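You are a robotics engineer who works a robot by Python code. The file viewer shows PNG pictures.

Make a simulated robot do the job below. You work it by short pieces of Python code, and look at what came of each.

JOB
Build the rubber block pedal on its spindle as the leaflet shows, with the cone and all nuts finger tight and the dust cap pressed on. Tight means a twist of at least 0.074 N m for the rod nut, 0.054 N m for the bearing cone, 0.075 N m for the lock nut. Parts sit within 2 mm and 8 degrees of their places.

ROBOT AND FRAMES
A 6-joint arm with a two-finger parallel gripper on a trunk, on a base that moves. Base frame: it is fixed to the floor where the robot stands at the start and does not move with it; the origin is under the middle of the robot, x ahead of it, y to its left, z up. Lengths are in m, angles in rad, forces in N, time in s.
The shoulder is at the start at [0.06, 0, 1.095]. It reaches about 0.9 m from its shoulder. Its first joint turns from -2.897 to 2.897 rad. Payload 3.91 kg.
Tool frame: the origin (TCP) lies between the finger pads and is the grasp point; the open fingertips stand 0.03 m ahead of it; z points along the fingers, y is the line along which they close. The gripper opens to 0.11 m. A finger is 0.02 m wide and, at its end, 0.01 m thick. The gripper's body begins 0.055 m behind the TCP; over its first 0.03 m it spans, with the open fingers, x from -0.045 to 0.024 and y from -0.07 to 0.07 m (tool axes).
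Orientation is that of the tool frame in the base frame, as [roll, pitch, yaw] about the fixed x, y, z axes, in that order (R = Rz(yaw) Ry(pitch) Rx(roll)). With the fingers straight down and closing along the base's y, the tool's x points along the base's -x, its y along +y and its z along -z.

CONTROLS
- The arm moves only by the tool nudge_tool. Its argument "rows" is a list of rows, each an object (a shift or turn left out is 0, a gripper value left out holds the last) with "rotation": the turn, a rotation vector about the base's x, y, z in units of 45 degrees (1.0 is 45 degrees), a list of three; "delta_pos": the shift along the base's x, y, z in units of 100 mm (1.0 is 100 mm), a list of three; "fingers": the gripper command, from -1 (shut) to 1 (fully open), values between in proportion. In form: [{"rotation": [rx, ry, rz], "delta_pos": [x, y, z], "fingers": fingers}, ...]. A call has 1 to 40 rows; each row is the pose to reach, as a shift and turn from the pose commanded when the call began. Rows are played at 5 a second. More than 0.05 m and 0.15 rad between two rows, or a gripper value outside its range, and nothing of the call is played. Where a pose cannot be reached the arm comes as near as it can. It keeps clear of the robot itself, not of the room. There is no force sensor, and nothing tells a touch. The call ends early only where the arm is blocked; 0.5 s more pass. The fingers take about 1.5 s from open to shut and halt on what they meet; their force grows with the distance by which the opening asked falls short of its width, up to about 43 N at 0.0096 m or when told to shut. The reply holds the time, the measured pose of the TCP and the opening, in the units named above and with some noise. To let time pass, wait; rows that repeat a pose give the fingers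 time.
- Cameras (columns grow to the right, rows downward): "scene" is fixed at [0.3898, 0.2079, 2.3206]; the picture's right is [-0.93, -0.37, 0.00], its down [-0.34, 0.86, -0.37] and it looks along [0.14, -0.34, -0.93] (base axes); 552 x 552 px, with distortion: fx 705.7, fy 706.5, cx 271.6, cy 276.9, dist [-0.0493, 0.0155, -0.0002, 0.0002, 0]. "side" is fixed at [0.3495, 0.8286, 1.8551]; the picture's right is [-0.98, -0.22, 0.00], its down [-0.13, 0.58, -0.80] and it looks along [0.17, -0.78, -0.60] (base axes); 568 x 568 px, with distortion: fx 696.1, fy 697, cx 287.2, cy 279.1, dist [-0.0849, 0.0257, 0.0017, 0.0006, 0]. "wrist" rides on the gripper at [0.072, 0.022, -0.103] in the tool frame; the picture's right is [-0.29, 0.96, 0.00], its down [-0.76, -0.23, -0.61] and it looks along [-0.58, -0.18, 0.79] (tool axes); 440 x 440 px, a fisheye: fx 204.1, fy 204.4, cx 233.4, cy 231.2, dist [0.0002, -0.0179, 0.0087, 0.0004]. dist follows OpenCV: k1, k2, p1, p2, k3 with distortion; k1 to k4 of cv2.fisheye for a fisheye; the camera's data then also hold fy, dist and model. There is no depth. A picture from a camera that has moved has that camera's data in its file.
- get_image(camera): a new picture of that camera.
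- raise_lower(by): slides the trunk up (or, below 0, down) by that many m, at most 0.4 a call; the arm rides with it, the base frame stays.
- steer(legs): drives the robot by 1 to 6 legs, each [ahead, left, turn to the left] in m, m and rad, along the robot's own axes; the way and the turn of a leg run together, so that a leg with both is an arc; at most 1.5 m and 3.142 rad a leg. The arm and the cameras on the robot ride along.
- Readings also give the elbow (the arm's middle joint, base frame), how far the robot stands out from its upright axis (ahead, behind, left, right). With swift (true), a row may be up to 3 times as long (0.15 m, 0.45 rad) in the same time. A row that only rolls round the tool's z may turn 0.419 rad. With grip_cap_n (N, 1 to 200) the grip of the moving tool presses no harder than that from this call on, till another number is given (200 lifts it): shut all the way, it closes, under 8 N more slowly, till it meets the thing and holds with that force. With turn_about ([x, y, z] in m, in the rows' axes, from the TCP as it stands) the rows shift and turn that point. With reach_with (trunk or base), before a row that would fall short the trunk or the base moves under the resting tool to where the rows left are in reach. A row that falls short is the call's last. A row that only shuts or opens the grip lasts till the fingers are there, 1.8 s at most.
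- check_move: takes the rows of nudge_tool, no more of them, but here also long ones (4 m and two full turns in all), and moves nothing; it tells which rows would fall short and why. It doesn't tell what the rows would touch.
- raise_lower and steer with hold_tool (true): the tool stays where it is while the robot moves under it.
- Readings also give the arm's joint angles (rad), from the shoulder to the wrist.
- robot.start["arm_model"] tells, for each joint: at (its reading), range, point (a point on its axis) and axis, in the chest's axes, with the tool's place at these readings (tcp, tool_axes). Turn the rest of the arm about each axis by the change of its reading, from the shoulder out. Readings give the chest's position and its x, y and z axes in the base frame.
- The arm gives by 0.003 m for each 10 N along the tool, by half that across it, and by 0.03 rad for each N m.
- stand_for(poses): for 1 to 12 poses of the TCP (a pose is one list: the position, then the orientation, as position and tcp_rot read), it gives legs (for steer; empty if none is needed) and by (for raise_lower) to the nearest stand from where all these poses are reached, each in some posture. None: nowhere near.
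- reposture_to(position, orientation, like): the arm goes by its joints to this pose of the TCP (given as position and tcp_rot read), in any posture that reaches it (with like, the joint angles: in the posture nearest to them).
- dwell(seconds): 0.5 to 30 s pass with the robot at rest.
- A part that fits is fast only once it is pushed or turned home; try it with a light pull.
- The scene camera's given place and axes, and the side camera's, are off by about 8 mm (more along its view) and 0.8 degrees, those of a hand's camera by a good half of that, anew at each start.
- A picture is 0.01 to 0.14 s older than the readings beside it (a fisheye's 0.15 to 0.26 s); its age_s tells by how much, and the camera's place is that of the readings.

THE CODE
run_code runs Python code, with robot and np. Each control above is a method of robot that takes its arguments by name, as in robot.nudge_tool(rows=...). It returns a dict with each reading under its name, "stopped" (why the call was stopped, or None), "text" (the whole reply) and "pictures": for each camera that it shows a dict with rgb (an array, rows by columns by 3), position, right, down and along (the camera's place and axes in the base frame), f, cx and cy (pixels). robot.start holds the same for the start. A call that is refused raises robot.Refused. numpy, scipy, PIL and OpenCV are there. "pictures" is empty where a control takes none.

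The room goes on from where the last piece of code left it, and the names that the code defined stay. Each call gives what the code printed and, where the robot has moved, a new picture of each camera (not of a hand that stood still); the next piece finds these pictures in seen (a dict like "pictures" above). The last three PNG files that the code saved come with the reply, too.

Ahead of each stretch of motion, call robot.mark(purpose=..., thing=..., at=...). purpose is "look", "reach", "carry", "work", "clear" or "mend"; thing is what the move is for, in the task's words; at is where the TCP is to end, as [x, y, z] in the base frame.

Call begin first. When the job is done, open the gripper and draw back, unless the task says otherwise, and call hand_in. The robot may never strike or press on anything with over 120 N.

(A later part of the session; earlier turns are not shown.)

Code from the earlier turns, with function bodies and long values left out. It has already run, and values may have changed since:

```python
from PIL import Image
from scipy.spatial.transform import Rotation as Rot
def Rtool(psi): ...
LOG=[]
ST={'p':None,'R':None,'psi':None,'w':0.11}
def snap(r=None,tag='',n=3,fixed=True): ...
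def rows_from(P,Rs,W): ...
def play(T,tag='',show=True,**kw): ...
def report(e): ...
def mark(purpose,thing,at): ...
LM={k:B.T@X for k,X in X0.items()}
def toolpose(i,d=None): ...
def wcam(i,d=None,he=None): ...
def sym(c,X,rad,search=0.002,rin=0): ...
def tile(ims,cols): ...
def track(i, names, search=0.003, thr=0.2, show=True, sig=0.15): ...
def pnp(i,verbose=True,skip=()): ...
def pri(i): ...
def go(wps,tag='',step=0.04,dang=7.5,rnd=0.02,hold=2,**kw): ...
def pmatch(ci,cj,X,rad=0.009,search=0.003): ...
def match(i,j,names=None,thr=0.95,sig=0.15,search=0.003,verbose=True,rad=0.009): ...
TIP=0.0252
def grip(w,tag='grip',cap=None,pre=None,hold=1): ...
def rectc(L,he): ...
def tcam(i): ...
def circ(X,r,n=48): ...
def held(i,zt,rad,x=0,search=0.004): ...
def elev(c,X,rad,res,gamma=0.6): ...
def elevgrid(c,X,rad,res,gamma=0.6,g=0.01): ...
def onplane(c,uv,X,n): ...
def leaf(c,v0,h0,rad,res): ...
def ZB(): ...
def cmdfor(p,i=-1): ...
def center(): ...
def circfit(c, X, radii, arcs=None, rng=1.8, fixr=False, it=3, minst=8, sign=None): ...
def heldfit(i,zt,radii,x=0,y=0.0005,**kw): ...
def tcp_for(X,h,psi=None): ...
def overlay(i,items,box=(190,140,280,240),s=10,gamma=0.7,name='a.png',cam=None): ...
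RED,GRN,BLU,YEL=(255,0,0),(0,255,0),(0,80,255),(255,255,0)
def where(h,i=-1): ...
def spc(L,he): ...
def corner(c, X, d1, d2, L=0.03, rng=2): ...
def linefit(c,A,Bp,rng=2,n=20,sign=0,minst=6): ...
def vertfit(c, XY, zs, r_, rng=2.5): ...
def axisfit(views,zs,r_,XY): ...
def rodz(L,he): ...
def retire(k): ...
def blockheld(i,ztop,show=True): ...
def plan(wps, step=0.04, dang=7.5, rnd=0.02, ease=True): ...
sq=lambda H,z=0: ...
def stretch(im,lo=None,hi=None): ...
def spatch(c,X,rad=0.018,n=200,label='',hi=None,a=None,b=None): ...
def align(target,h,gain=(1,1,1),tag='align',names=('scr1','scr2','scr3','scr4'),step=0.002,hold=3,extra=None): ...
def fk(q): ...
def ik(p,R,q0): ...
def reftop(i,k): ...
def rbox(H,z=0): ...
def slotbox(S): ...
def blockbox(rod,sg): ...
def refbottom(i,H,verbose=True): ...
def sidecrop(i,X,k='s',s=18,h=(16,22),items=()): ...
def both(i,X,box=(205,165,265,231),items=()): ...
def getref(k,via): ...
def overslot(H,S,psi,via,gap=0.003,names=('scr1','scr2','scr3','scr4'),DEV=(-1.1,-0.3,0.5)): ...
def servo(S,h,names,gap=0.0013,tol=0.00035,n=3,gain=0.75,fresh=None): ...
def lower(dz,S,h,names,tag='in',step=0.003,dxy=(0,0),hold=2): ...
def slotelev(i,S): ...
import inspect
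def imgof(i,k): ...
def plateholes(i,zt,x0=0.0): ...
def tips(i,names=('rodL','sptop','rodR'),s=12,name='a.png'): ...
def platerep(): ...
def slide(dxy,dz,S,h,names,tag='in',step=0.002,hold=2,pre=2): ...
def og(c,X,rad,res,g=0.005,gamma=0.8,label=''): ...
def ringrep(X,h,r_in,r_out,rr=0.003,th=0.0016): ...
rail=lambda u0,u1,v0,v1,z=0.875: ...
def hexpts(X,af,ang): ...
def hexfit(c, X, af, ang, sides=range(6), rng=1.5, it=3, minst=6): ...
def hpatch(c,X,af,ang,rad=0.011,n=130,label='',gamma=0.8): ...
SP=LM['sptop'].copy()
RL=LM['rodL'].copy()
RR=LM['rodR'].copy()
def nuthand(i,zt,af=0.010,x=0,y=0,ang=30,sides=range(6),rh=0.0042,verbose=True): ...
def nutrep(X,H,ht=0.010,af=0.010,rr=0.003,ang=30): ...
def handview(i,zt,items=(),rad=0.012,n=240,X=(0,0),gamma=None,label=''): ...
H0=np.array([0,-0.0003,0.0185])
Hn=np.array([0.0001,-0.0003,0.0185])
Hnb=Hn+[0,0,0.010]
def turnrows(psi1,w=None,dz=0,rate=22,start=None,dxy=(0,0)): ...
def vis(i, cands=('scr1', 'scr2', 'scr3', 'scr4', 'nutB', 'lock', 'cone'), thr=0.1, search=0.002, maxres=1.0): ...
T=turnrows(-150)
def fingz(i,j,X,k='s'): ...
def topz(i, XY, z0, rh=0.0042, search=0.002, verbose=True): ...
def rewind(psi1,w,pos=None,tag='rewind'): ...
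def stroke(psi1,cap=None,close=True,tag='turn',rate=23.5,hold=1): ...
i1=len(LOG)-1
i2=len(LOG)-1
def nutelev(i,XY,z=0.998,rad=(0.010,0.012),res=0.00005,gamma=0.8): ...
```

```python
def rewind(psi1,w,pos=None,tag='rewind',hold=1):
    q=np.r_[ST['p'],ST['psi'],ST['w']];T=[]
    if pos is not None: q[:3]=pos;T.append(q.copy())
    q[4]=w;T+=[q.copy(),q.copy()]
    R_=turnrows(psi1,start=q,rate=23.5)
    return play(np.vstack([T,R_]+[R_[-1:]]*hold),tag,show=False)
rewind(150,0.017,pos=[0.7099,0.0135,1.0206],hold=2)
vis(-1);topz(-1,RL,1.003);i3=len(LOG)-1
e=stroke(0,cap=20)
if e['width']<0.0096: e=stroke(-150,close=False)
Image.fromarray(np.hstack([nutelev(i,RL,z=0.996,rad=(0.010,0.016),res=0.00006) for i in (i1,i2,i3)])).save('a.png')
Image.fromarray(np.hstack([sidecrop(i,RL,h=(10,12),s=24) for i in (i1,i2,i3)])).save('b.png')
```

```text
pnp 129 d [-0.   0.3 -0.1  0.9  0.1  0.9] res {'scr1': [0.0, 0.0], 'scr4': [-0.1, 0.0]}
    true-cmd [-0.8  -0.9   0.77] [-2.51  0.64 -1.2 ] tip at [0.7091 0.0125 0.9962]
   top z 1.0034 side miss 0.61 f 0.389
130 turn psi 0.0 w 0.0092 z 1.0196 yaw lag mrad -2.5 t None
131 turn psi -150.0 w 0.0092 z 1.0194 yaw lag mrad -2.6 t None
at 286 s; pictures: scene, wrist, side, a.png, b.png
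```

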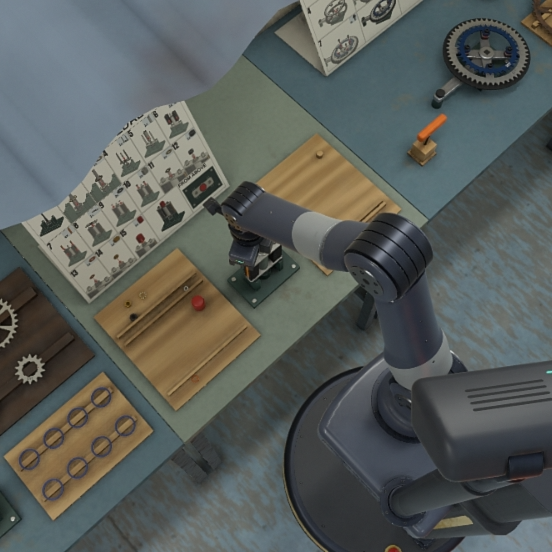

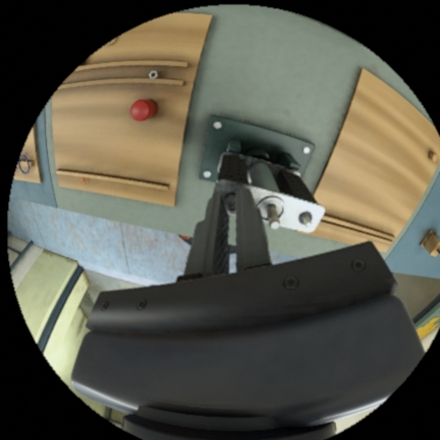

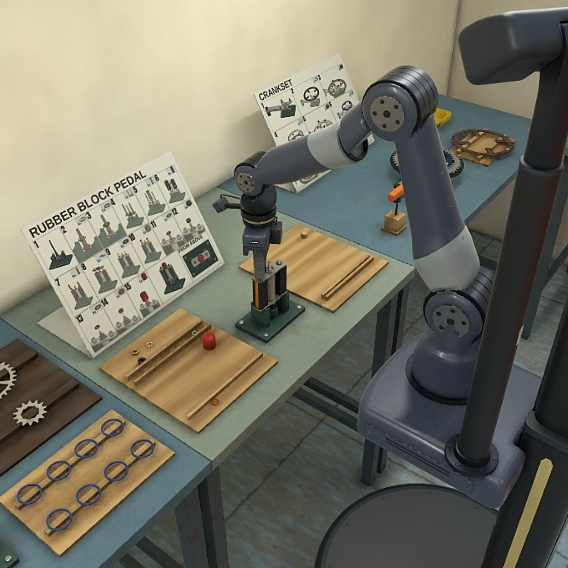

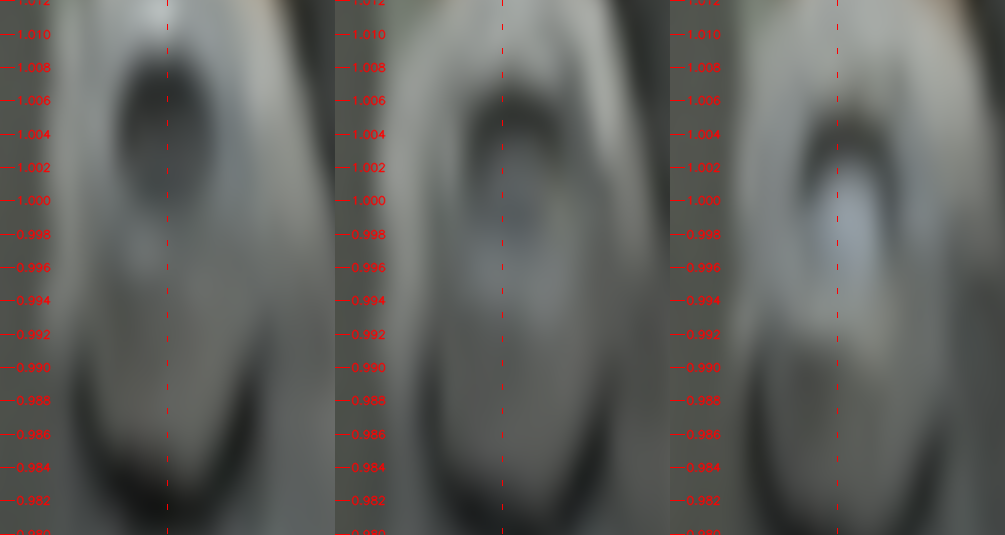

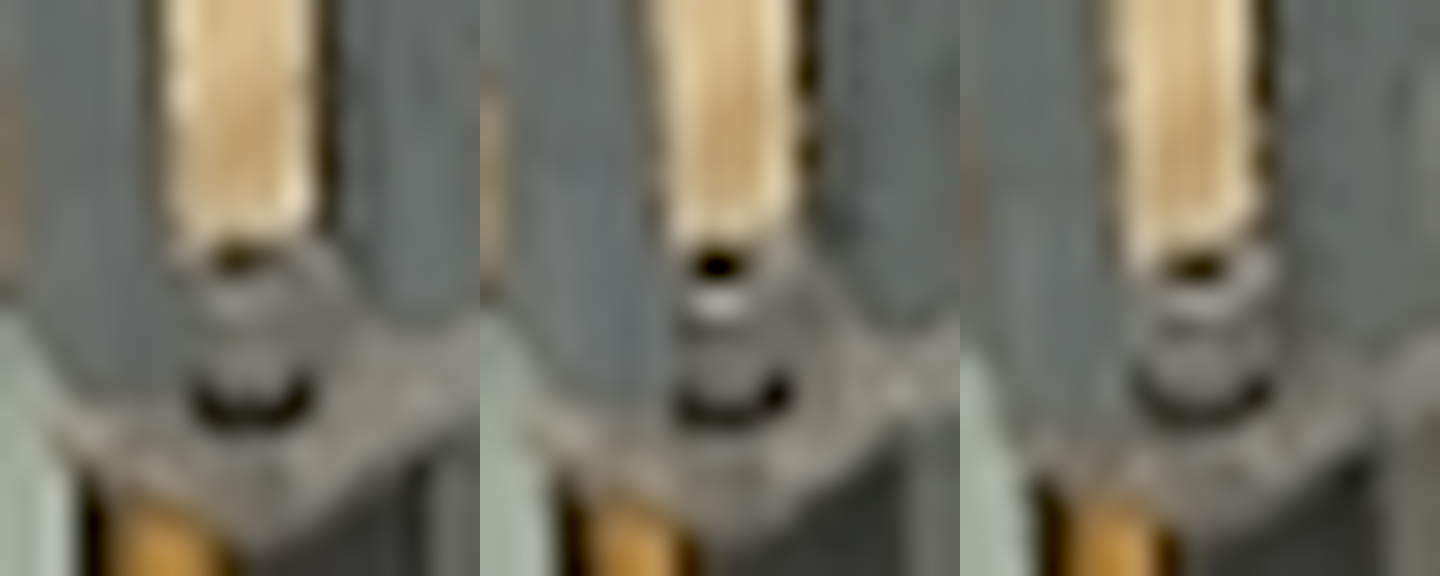

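```python
rewind(150,0.017,pos=[0.7099,0.0133,1.0203],hold=2)
vis(-1);i4=len(LOG)-1
e=stroke(50,cap=20)
if e['width']<0.0096: e=stroke(-50,close=False)
if e['width']<0.0096: e=stroke(-150,close=False)
Image.fromarray(np.hstack([nutelev(i,RL,z=0.996,rad=(0.010,0.016),res=0.00006) for i in (i2,i3,i4)])).save('a.png')
Image.fromarray(np.hstack([sidecrop(i,RL,h=(10,12),s=24) for i in (i2,i3,i4)])).save('b.png')
```

```text
pnp 132 d [-0.2 -0.2  0.4  1.2 -0.7 -0.5] res {'scr1': [0.1, 0.0], 'scr4': [0.0, -0.0], 'lock': [-0.1, 0.0]}
    true-cmd [-1.63 -0.46  0.93] [-3.63  1.54 -3.71] tip at [0.7082 0.0127 0.996 ]
133 turn psi 50.0 w 0.0094 z 1.0213 yaw lag mrad -5.0 t None
134 turn psi -50.0 w 0.0094 z 1.0213 yaw lag mrad -1.9 t None
135 turn psi -150.0 w 0.0105 z 1.0212 yaw lag mrad 0.4 t None
at 297 s; pictures: scene, wrist, side, a.png, b.png
```

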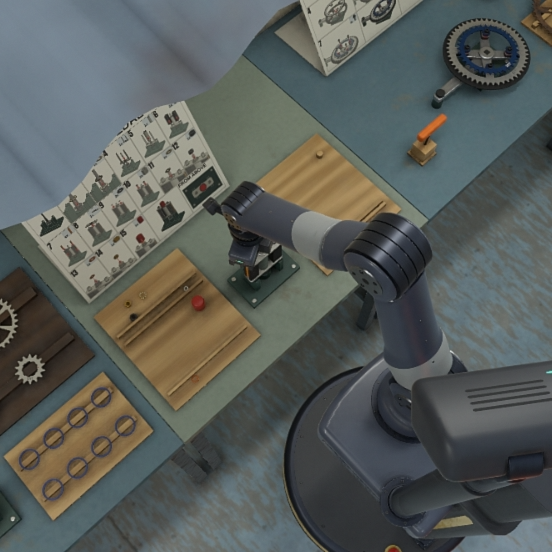

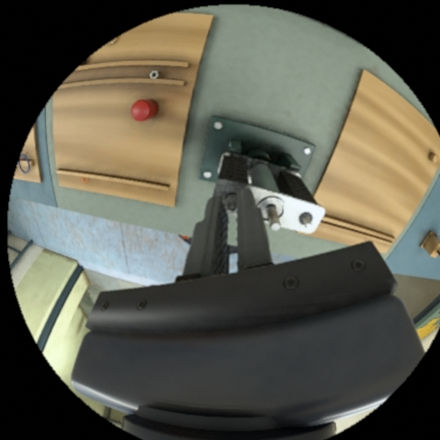

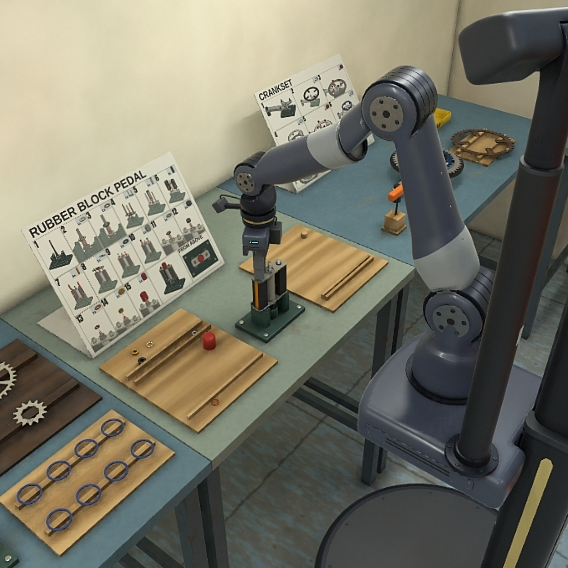

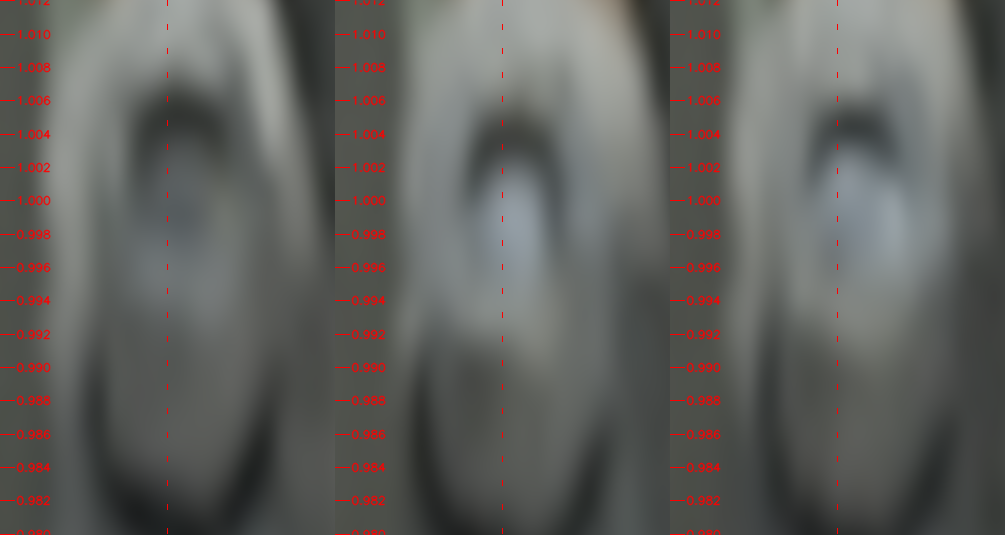

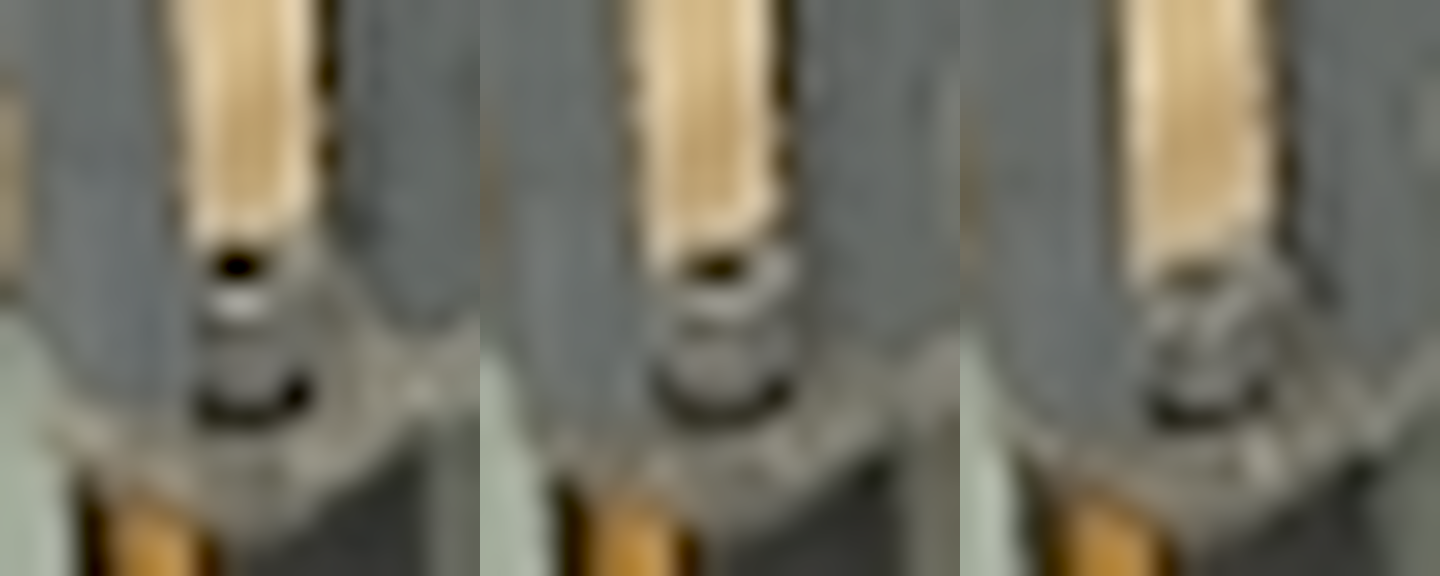

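```python
ST['tilt']=0.0
def R6(psi,tilt): return Rot.from_rotvec([0,-np.radians(tilt),0]).as_matrix()@Rtool(psi)
def plan6(wps,step=0.04,dang=7.5,rnd=0.02):
    # wps: (pos,psi,w,tilt[,step]); tilt in degrees about v, fingers pointing away from the robot
    pts=[np.r_[ST['p'],ST['psi'],ST['w'],ST['tilt']]];stp=[]
    for wp in wps:
        q=pts[-1].copy()
        if wp[0] is not None:q[:3]=wp[0]
        for j in (1,2,3):
            if wp[j] is not None:q[2+j]=wp[j]
        pts.append(q);stp.append(wp[4] if len(wp)>4 else step)
    pts=np.array(pts);Q=[pts[0]];S=[]
    def add(q,s_,n=1):
        a=Q[-1]
        for t in np.linspace(0,1,n+1)[1:]:Q.append(a+(q-a)*t);S.append(s_)
    for i in range(1,len(pts)-1):
        a,b,c=pts[i-1],pts[i],pts[i+1];la=np.linalg.norm((b-a)[:3]);lc=np.linalg.norm((c-b)[:3])
        if rnd<=0 or la<1e-6 or lc<1e-6: add(b,stp[i-1],60); continue
        k=min(rnd,0.45*la,0.45*lc);A=b+(a-b)*k/la;C=b+(c-b)*k/lc;add(A,stp[i-1],60)
        for t in np.linspace(0,1,13)[1:]: add((1-t)**2*A+2*t*(1-t)*b+t*t*C,stp[i-1] if t<=0.5 else stp[i])
    add(pts[-1],stp[-1],60);Q=np.array(Q);S=np.array(S)
    dq=np.diff(Q,axis=0);da=np.hypot(dq[:,3],dq[:,5]);ds=np.maximum(np.maximum(np.linalg.norm(dq[:,:3],axis=1),da/7.5*0.04),1e-9)
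    vm=ds/np.maximum.reduce([np.linalg.norm(dq[:,:3],axis=1)/S,da/dang,ds/0.2])
    acc=0.012;vv=np.r_[0,np.minimum(vm[1:],vm[:-1]),0];ac=np.minimum(acc,vm*0.6)
    for i in range(len(ds)):vv[i+1]=min(vv[i+1],np.sqrt(vv[i]**2+2*ac[i]*ds[i]))
    for i in range(len(ds)-1,-1,-1):vv[i]=min(vv[i],np.sqrt(vv[i+1]**2+2*ac[i]*ds[i]))
    tt=np.r_[0,np.cumsum(2*ds/np.maximum(vv[1:]+vv[:-1],1e-9))];n=max(1,int(np.ceil(tt[-1]-0.05)))
    t=np.linspace(0,tt[-1],n+1)[1:]
    return np.stack([np.interp(t,tt,Q[:,j]) for j in range(6)],1)
def rows6(t):
    R0=R6(ST['psi'],ST['tilt'])
    return rows_from(t[:,:3],[Rot.from_matrix(R6(a[3],a[5])@R0.T).as_rotvec() for a in t],t[:,4])
def play6(T,tag='',show=True,**kw):
    for i in range(0,len(T),40):
        t=T[i:i+40];r=robot.nudge_tool(rows=rows6(t),**kw)
        ST['R']=R6(t[-1,3],t[-1,5])@R6(ST['psi'],ST['tilt']).T@ST['R']
        ST['p']=t[-1,:3].copy();ST['psi']=t[-1,3];ST['w']=t[-1,4];ST['tilt']=t[-1,5]
        if r['stopped']: print('STOPPED',r['stopped'],r['text']); break
    e=snap(r,tag)
    if show: report(e)
    return e
print(np.abs(ST['R']-Rtool(ST['psi'])).max())
TH=30.0;Rt=R6(-0.35,TH);print(np.round(Rt,3))
nb=LM['nutB'].copy()
Cc=np.array([0.7922,nb[1],0.875])+0.018*np.sin(np.radians(TH))*Rt[:,2]
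PB=Cc-Rt@np.array([0.010,0,TIP]);PB[1]=nb[1];print('corner',Cc,'TCP',PB)
WP=[(ST['p']+[0,0,0.032],None,None,None),([0.765,0.10,1.05],-40,None,10),([PB[0],PB[1],0.965],-0.35,0.021,TH),(PB+[0,0,0.026],None,None,None,0.02),(PB+[0.001,0,0.012],None,None,None,0.004)]
w0=ST['w'];ST['w']=0.018;T=plan6(WP);ST['w']=w0;print(len(T))
print(robot.check_move(rows=rows6(T[:40]))['text'][:600])
Pr=np.r_[RR[:2],1.0]+(PB-nb+[0,0,0.006])
print(robot.check_move(rows=rows6(np.array([np.r_[Pr+[0,0,0.04],-75,0.02,15],np.r_[Pr,-0.35,0.02,TH]])))['text'][:600])
```

```text
1.3877787807814457e-15
[[-0.866  0.005  0.5  ]
 [ 0.006  1.     0.   ]
 [-0.5    0.003 -0.866]]
corner [0.7967 0.131  0.8672] TCP [0.7928 0.131  0.894 ]
30
every row is in reach
every row is in reach
at 297 s; pictures: scene, wrist, side
```

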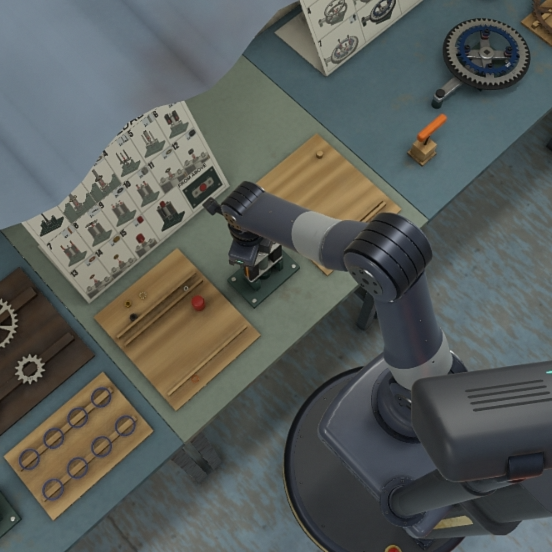

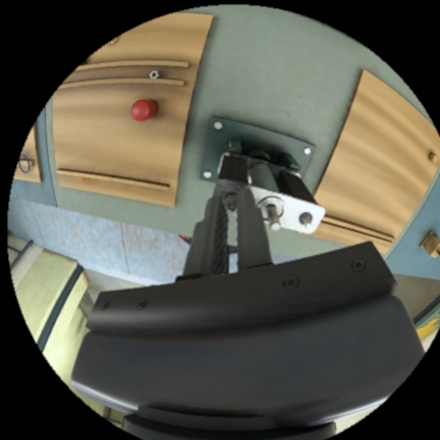

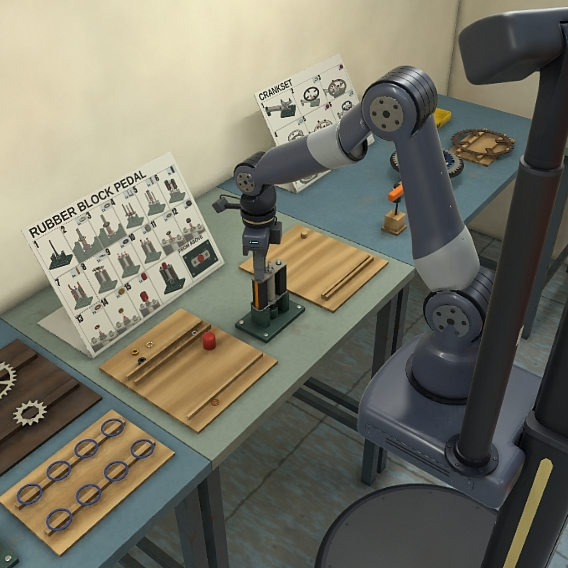

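```python
mark('clear','rod nut',ST['p']+[0,0,0.03])
e=grip(0.018,'nutA release',hold=2);i5=len(LOG)-1
vis(-1)
mark('reach','rod nut',PB)
T=plan6(WP);e=play6(np.vstack([T,T[-1:],T[-1:]]),'nutB hover');i=len(LOG)-1
c=wcam(i)
its=[('w',hexpts(LM['nutB'],0.010,-3),GRN)]+[('w',np.array([[u,v,0.875] for v in np.linspace(0.091,0.17,10)]+[[u+0.006,v,0.875] for v in np.linspace(0.17,0.091,10)]),RED) for u in (0.7862,0.8102)]
overlay(i,its,box=(180,150,290,240),s=10)
Image.fromarray(np.hstack([nutelev(i5,RL,z=0.996,rad=(0.010,0.018),res=0.00006)[:600],sidecrop(i,SP-[0,0,0.02],h=(34,30),s=10)[:600]])).save('b.png')
```

```text
136 nutA release t 297.5 cmd [0.7099 0.0133 1.0203] -150.0 read-cmd mm [-0.28 -0.88  1.4 ] mrad [-1.6 -4.4  0.4] w 0.0183 j [-0.112, 0.511, 0.0, 1.606, -0.002, 1.019, 2.721] chest z 1.0951
    cam in cmd tool [  70.43   22.51 -102.8 ]  in read tool [  71.4    22.28 -101.11] rot [  449.5   601.7 -1789.3] [  449.7   607.  -1788. ]
pnp 136 d [-0.2 -0.  -0.3  0.6  0.9 -0.8] res {'scr1': [0.0, 0.1], 'scr2': [0.1, 0.1], 'scr4': [-0.1, -0.1], 'nutB': [0.0, -0.1]}
    true-cmd [-0.49 -1.5   0.42] [-0.96 -2.2   0.84] tip at [0.7095 0.0118 0.9955]
137 nutB hover t 304.0 cmd [0.7938 0.131  0.906 ] -0.4 read-cmd mm [-2.04 -0.09  0.67] mrad [-3.5  2.6 -4.6] w 0.0204 j [-0.389, 0.82, 0.0, 1.641, -0.791, 0.269, 1.115] chest z 1.0951
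    cam in cmd tool [  72.63   22.38 -104.64]  in read tool [  71.52   21.77 -102.97] rot [  444.4   611.4 -1789.7] [  450.9   607.8 -1789.4]
at 304 s; pictures: scene, wrist, side, a.png, b.png
```

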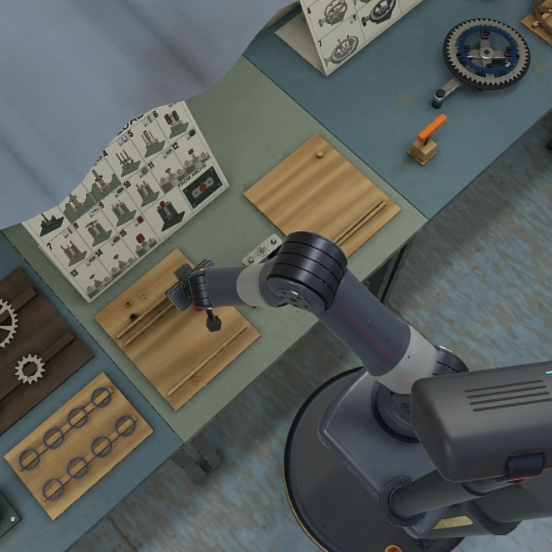

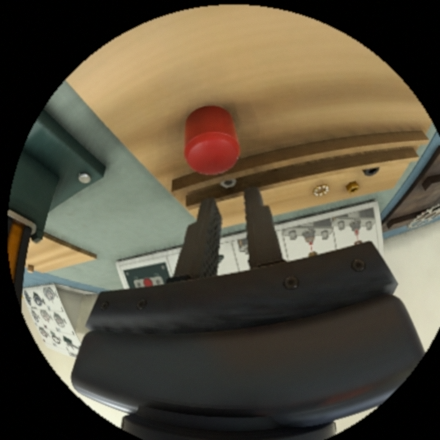

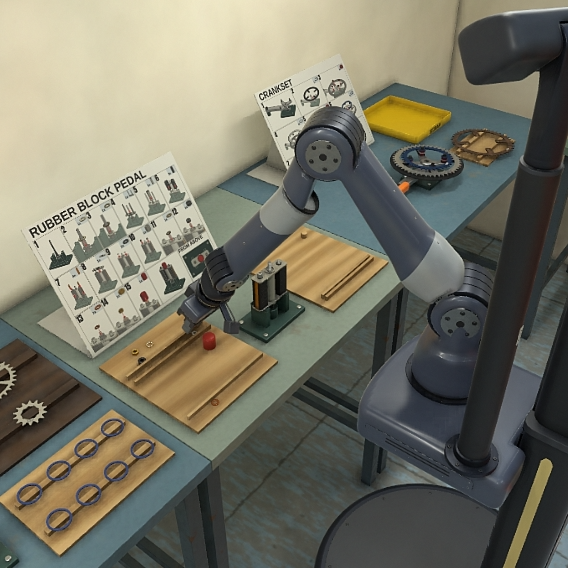

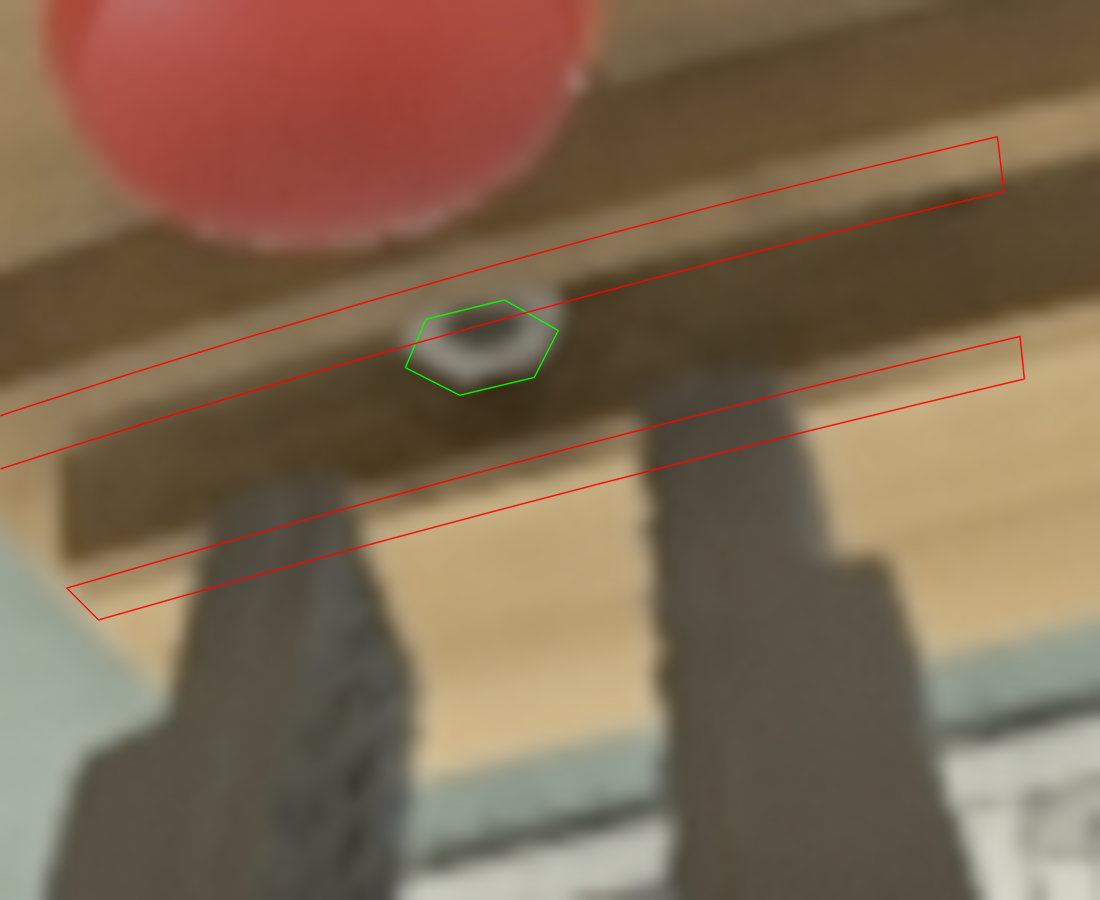

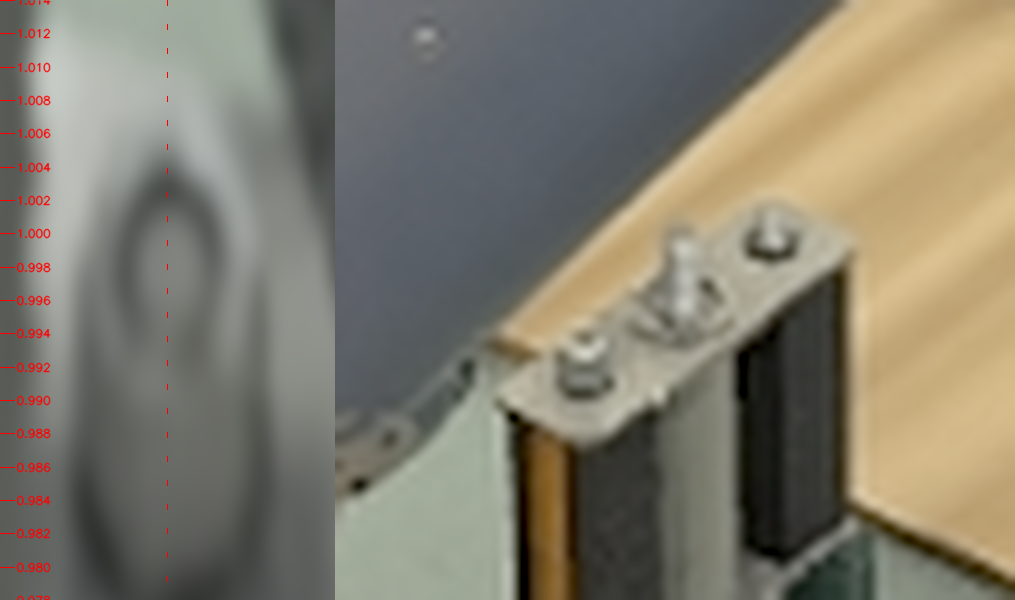

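```python
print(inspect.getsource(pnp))
i=137
ims=track(i,['scr1','lock','smallret','cone'],thr=0.25,search=0.004)
Image.fromarray(tile(ims,4)).save('b.png')
c=wcam(i)
for nm,u in (('rail2 near',0.7862),('rail2 far',0.7922),('rail1 near',0.8102),('rail1 far',0.8162)):
    for v0,v1 in ((0.095,0.105),(0.165,0.20)):
        du=lambda v:(v-0.131)*0.006
        try:print(nm,v0,np.round(linefit(c,[u+du(v0),v0,0.875],[u+du(v1),v1,0.875],rng=2.0,n=10,minst=3),5))
        except Exception as ex:print(nm,'-')
its=[('w',hexpts(LM['nutB'],0.010,-3),GRN)]+[('w',np.array([[u,v,0.875] for v in np.linspace(0.091,0.17,10)]+[[u+0.006,v,0.875] for v in np.linspace(0.17,0.091,10)]),RED) for u in (0.7862,0.8102)]
overlay(i,its,box=(165,150,290,215),s=11)
print((PB-toolpose(i)[0])*1e3)
```

```text
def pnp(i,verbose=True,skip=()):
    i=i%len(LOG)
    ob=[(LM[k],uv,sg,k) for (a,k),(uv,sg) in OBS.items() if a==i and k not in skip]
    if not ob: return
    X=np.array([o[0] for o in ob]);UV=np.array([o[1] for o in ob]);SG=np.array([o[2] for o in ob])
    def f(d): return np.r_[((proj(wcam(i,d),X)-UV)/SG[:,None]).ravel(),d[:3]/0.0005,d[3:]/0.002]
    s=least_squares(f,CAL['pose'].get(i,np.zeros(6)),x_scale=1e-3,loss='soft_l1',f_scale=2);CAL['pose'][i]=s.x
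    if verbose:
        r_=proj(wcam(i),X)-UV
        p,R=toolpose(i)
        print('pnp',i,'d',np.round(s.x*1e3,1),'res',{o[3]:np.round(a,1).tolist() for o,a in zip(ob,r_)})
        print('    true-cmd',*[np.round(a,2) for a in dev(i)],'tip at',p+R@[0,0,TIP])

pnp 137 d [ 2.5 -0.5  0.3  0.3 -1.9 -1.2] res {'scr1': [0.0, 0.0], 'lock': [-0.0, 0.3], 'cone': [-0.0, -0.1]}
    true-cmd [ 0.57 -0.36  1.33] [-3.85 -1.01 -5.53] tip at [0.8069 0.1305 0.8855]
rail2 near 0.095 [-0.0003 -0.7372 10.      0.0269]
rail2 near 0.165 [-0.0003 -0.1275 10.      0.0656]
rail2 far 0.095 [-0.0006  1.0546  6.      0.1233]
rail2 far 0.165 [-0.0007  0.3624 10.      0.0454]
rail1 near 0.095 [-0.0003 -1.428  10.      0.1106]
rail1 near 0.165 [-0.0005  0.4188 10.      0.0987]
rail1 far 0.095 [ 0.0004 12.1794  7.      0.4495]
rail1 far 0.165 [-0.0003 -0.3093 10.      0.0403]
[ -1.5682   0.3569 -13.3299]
at 304 s; pictures: b.png, a.png
```

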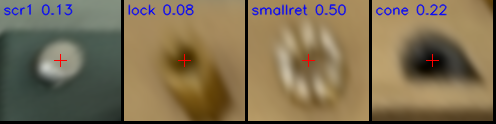

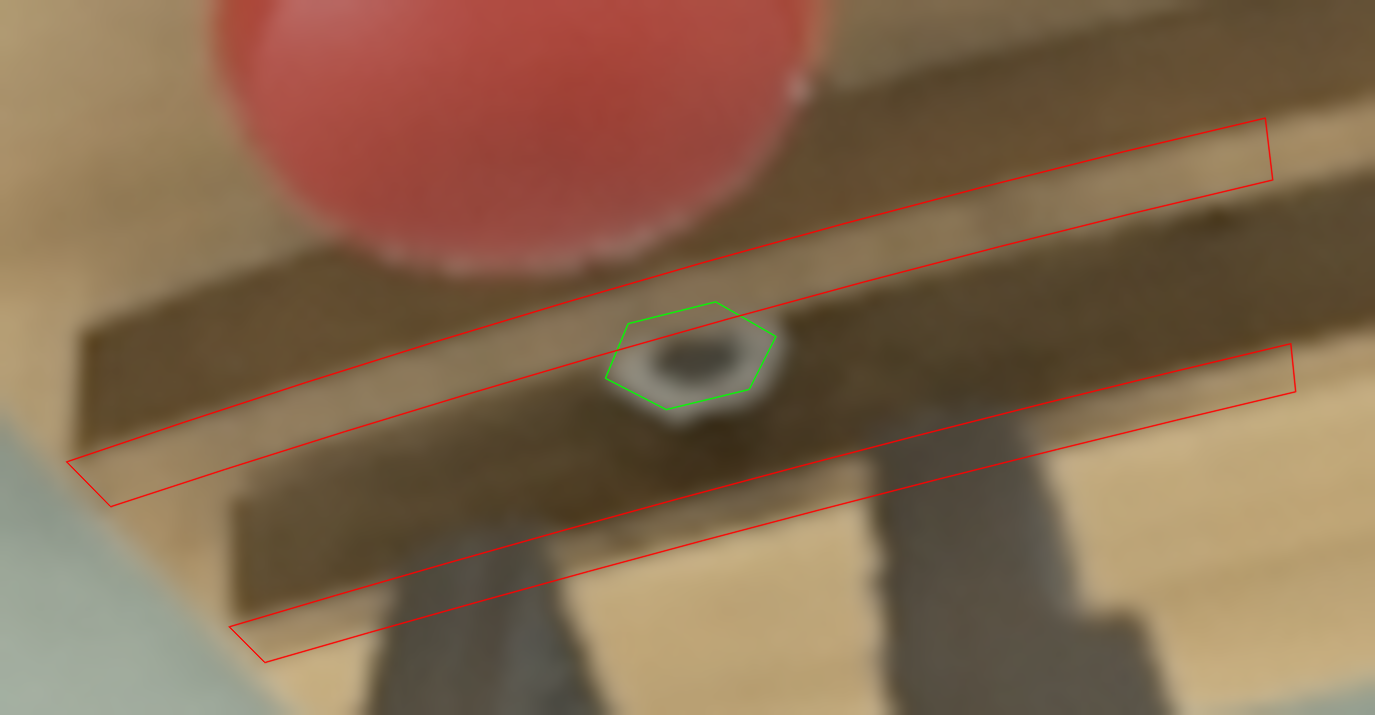

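```python
t=PB+np.array([0.0001,0.0005,-0.0009])
T=plan6([(t+[0,0,0.006],None,None,None,0.004),(t,None,None,None,0.0025)],rnd=0.002)
e=play6(np.vstack([T,T[-1:],T[-1:]]),'nutB down');i=len(LOG)-1
track(i,['scr1','lock','cone'],thr=0.3,search=0.004)
print((PB-toolpose(i)[0])*1e3)
overlay(i,its,box=(175,165,290,230),s=11)
```

```text
138 nutB down t 305.7 cmd [0.7929 0.1315 0.8931] -0.4 read-cmd mm [-1.9  -0.39  0.47] mrad [-3.5  2.6 -4.6] w 0.0204 j [-0.393, 0.848, 0.0, 1.641, -0.876, 0.25, 1.206] chest z 1.0951
    cam in cmd tool [  72.51   21.06 -105.15]  in read tool [  71.42   20.75 -103.72] rot [  445.7   608.9 -1789.6] [  452.3   605.3 -1789.2]
pnp 138 d [ 2.2  0.4  0.1  2.1 -2.5 -0.8] res {'scr1': [0.1, -0.0], 'lock': [-0.2, 0.4], 'cone': [0.1, -0.2]}
    true-cmd [ 0.27 -0.22  1.34] [-1.45 -1.42 -4.05] tip at [0.8058 0.1312 0.8727]
[-0.374  -0.2836 -0.4393]
at 306 s; pictures: scene, wrist, side, a.png
```

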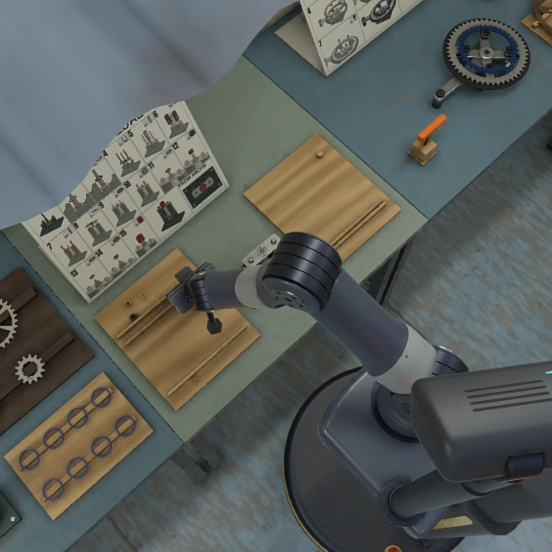

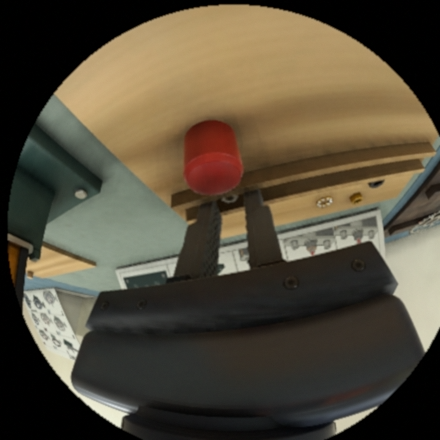

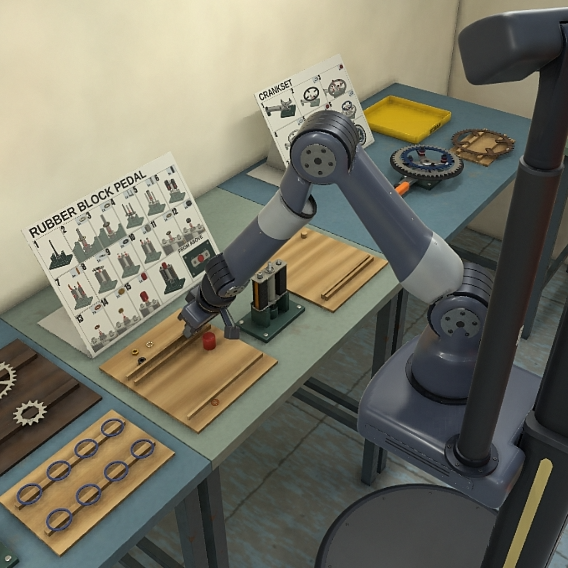

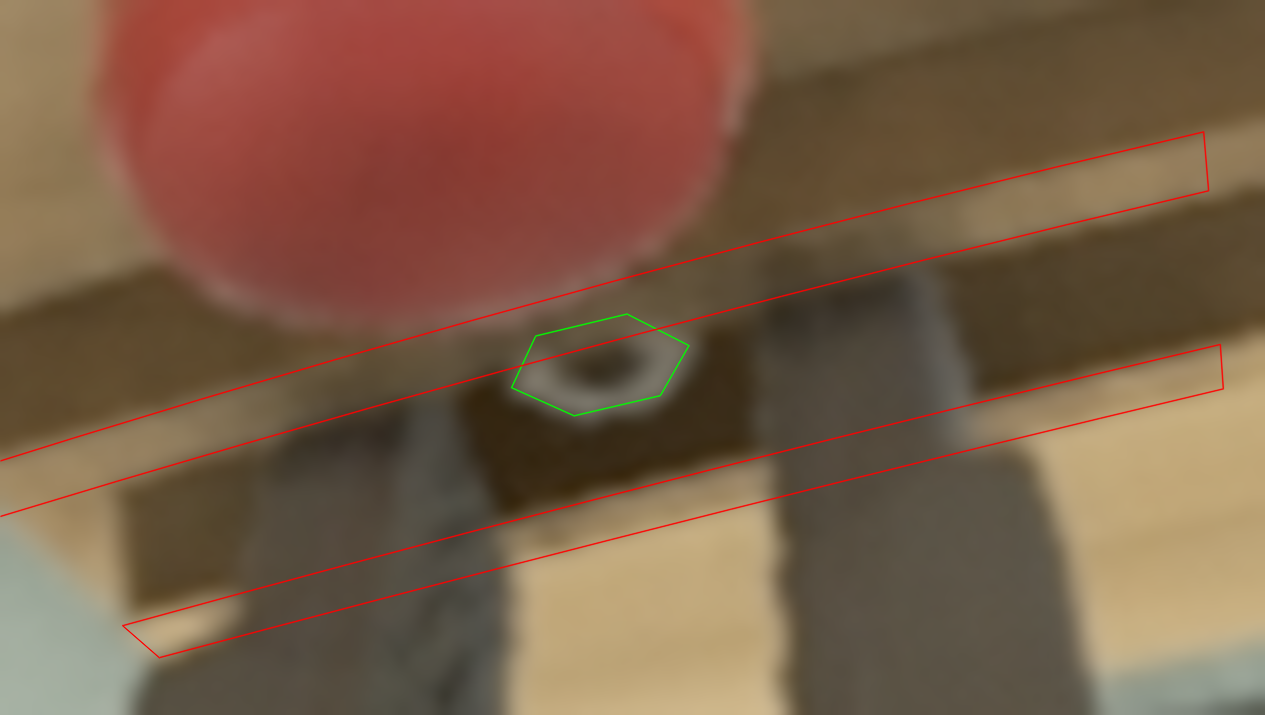

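```python
q=np.r_[ST['p']+[-0.0001,0,-0.0006],ST['psi'],ST['w'],ST['tilt']];q2=q.copy();q2[4]=0
e=play6(np.array([q,q2,q2,q2]),'nutB grip',grip_cap_n=12);i=len(LOG)-1
track(i,['scr1','lock','cone'],thr=0.3,search=0.004)
print((PB-toolpose(i)[0])*1e3)
p,R=toolpose(i);print('nut top in hand',R.T@(LM['nutB']-p)*1e3)
overlay(i,its,box=(195,175,270,225),s=16,gamma=0.6)
```

```text
139 nutB grip t 307.4 cmd [0.7928 0.1315 0.8925] -0.4 read-cmd mm [-2.06 -0.07  0.67] mrad [-0.8 -0.4 -4. ] w 0.0107 j [-0.393, 0.85, 0.0, 1.644, -0.895, 0.244, 1.227] chest z 1.0951
    cam in cmd tool [  73.59   21.88 -104.73]  in read tool [  72.17   21.46 -103.21] rot [  449.2   609.7 -1792.5] [  451.4   606.1 -1790.7]
pnp 139 d [ 2.5 -0.   0.6  1.3 -1.9 -0.9] res {'scr1': [0.1, 0.0], 'lock': [-0.4, 0.5], 'cone': [0.2, -0.2]}
    true-cmd [0.17 0.04 1.58] [ 0.8  -3.75 -4.49] tip at [0.8056 0.1315 0.8723]
[-0.1734 -0.5406 -0.0773]
nut top in hand [ 6.7916 -0.5798 20.1865]
at 307 s; pictures: scene, wrist, side, a.png
```

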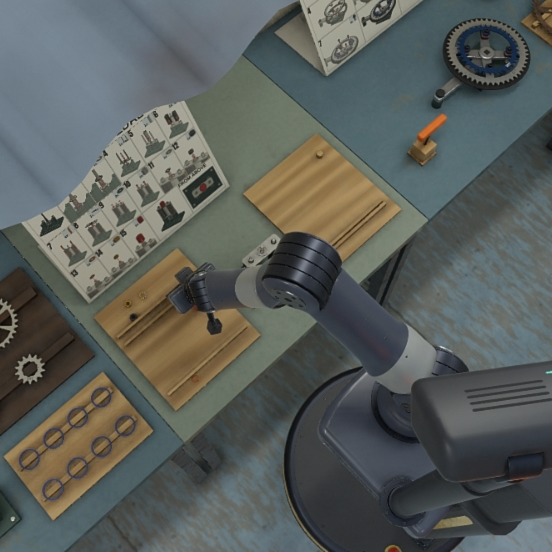

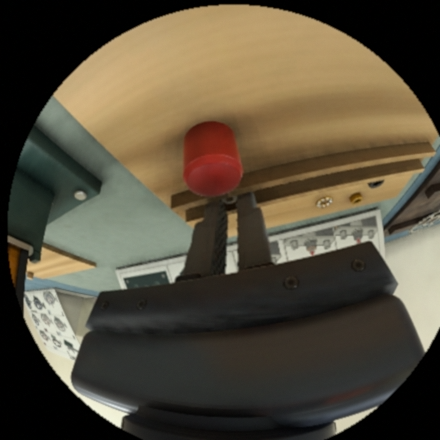

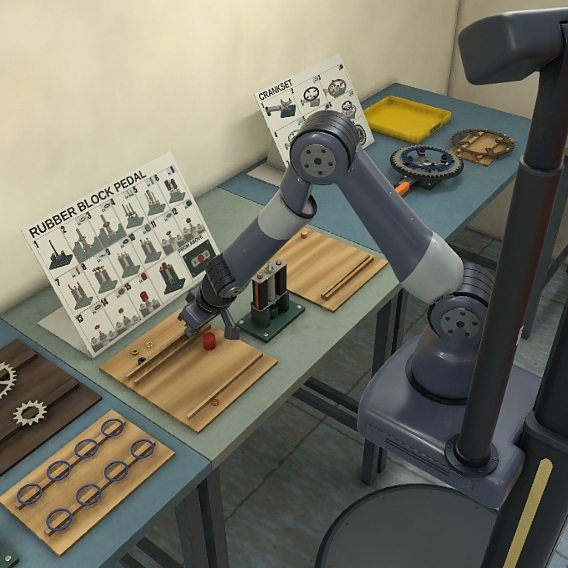

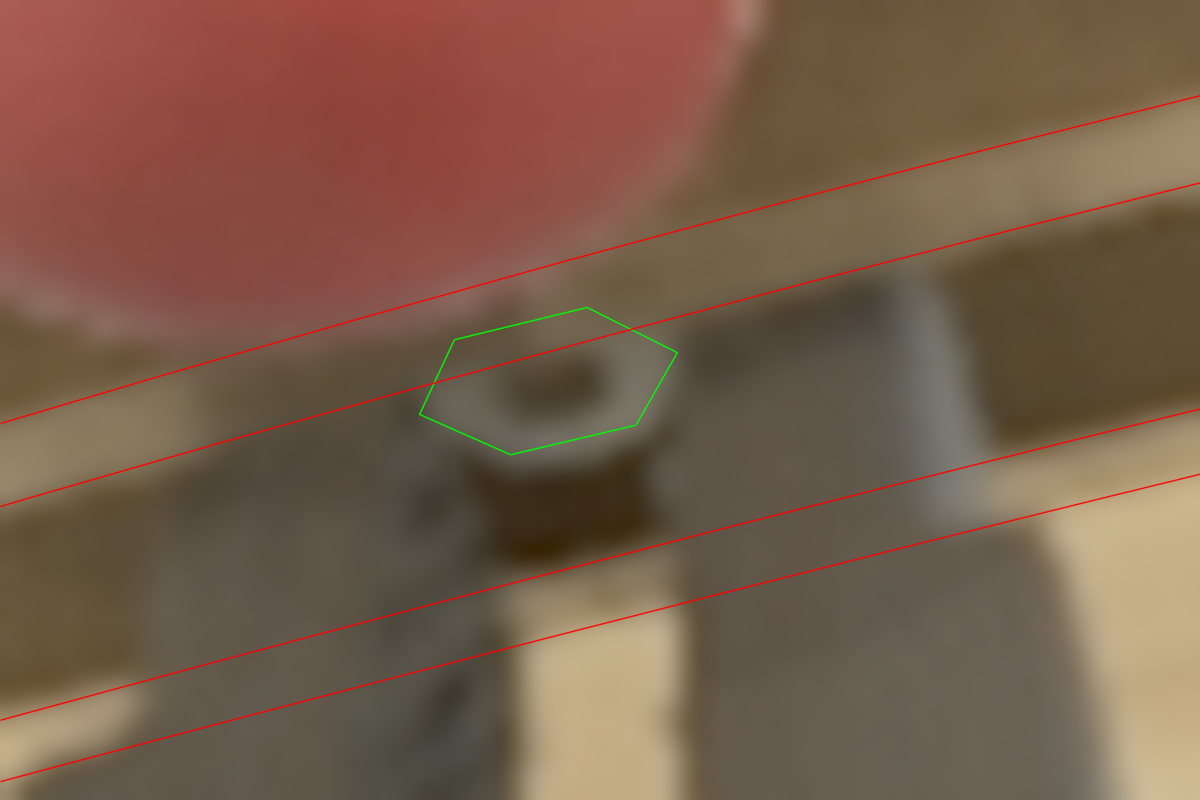

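```python
retire('nutB')
p,R=toolpose(139);Ht=R.T@(LM['nutB']+[0.0003,0,0.0001]-p);Ht[1]=-0.0003;AX=R.T@np.array([0,0,-1.0]);Hb2=Ht+0.010*AX
print(Ht*1e3,AX)
DEV=np.array([-0.3,-1.5,1.2])*1e-3
t=RR+[0,0,0.0025]-Rt@Hb2-DEV
mark('carry','rod nut',t-[0,0,0.005])
T=plan6([(ST['p']+[0.0008,0,0.016],None,None,None,0.006),(ST['p']+[0.001,0,0.06],None,None,None),([0.765,0.06,1.055],None,None,None),([0.735,t[1]+0.003,1.058],None,None,None,0.03),(t+[0,0,0.014],None,None,None,0.014),(t,None,None,None,0.004)],rnd=0.015)
e=play6(np.vstack([T,T[-1:],T[-1:]]),'nutB over');i=len(LOG)-1
ok=vis(i,search=0.004,thr=0.2);print(ok)
def tilthex(H,ang=-3+0.35):
    return np.array([H+Rt.T@(x) for x in hexpts(np.zeros(3),0.010,ang)])
def nutrep2():
    print('err',np.round((RR-where(Hb2))*1e3,2),'w',LOG[-1]['width'])
    both(-1,RR,box=(205,168,259,227),items=[('w',circ(RR,0.003),GRN),('w',circ(RR-[0,0,0.008],0.0057),GRN),('t',tilthex(Ht),RED),('t',tilthex(Hb2),BLU)])
nutrep2()
```

```text
[ 6.4821 -0.3    20.2511] [ 0.5032 -0.0039  0.8641]
140 nutB over t 311.9 cmd [ 0.7043 -0.0476  1.0316] -0.4 read-cmd mm [-0.71 -0.58 -0.05] mrad [ 0.9 -0.4 -3. ] w 0.0107 j [0.049, 0.3, 0.0, 1.981, 0.082, 0.337, -0.115] chest z 1.0951
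    cam in cmd tool [  73.65   20.81 -104.28]  in read tool [  73.03   21.11 -104.02] rot [  449.1   611.1 -1794.2] [  449.9   609.2 -1791.6]
pnp 140 d [ 3.  -0.2  0.4 -0.6 -2.8  0.5] res {'scr3': [0.0, 0.1]}
    true-cmd [ 1.43 -0.91  0.85] [ 0.05 -4.93 -3.47] tip at [ 0.7185 -0.0485  1.0106]
['scr3']
err [-1.88 -0.58 -2.17] w 0.0107
at 312 s; pictures: scene, wrist, side, a.png
```

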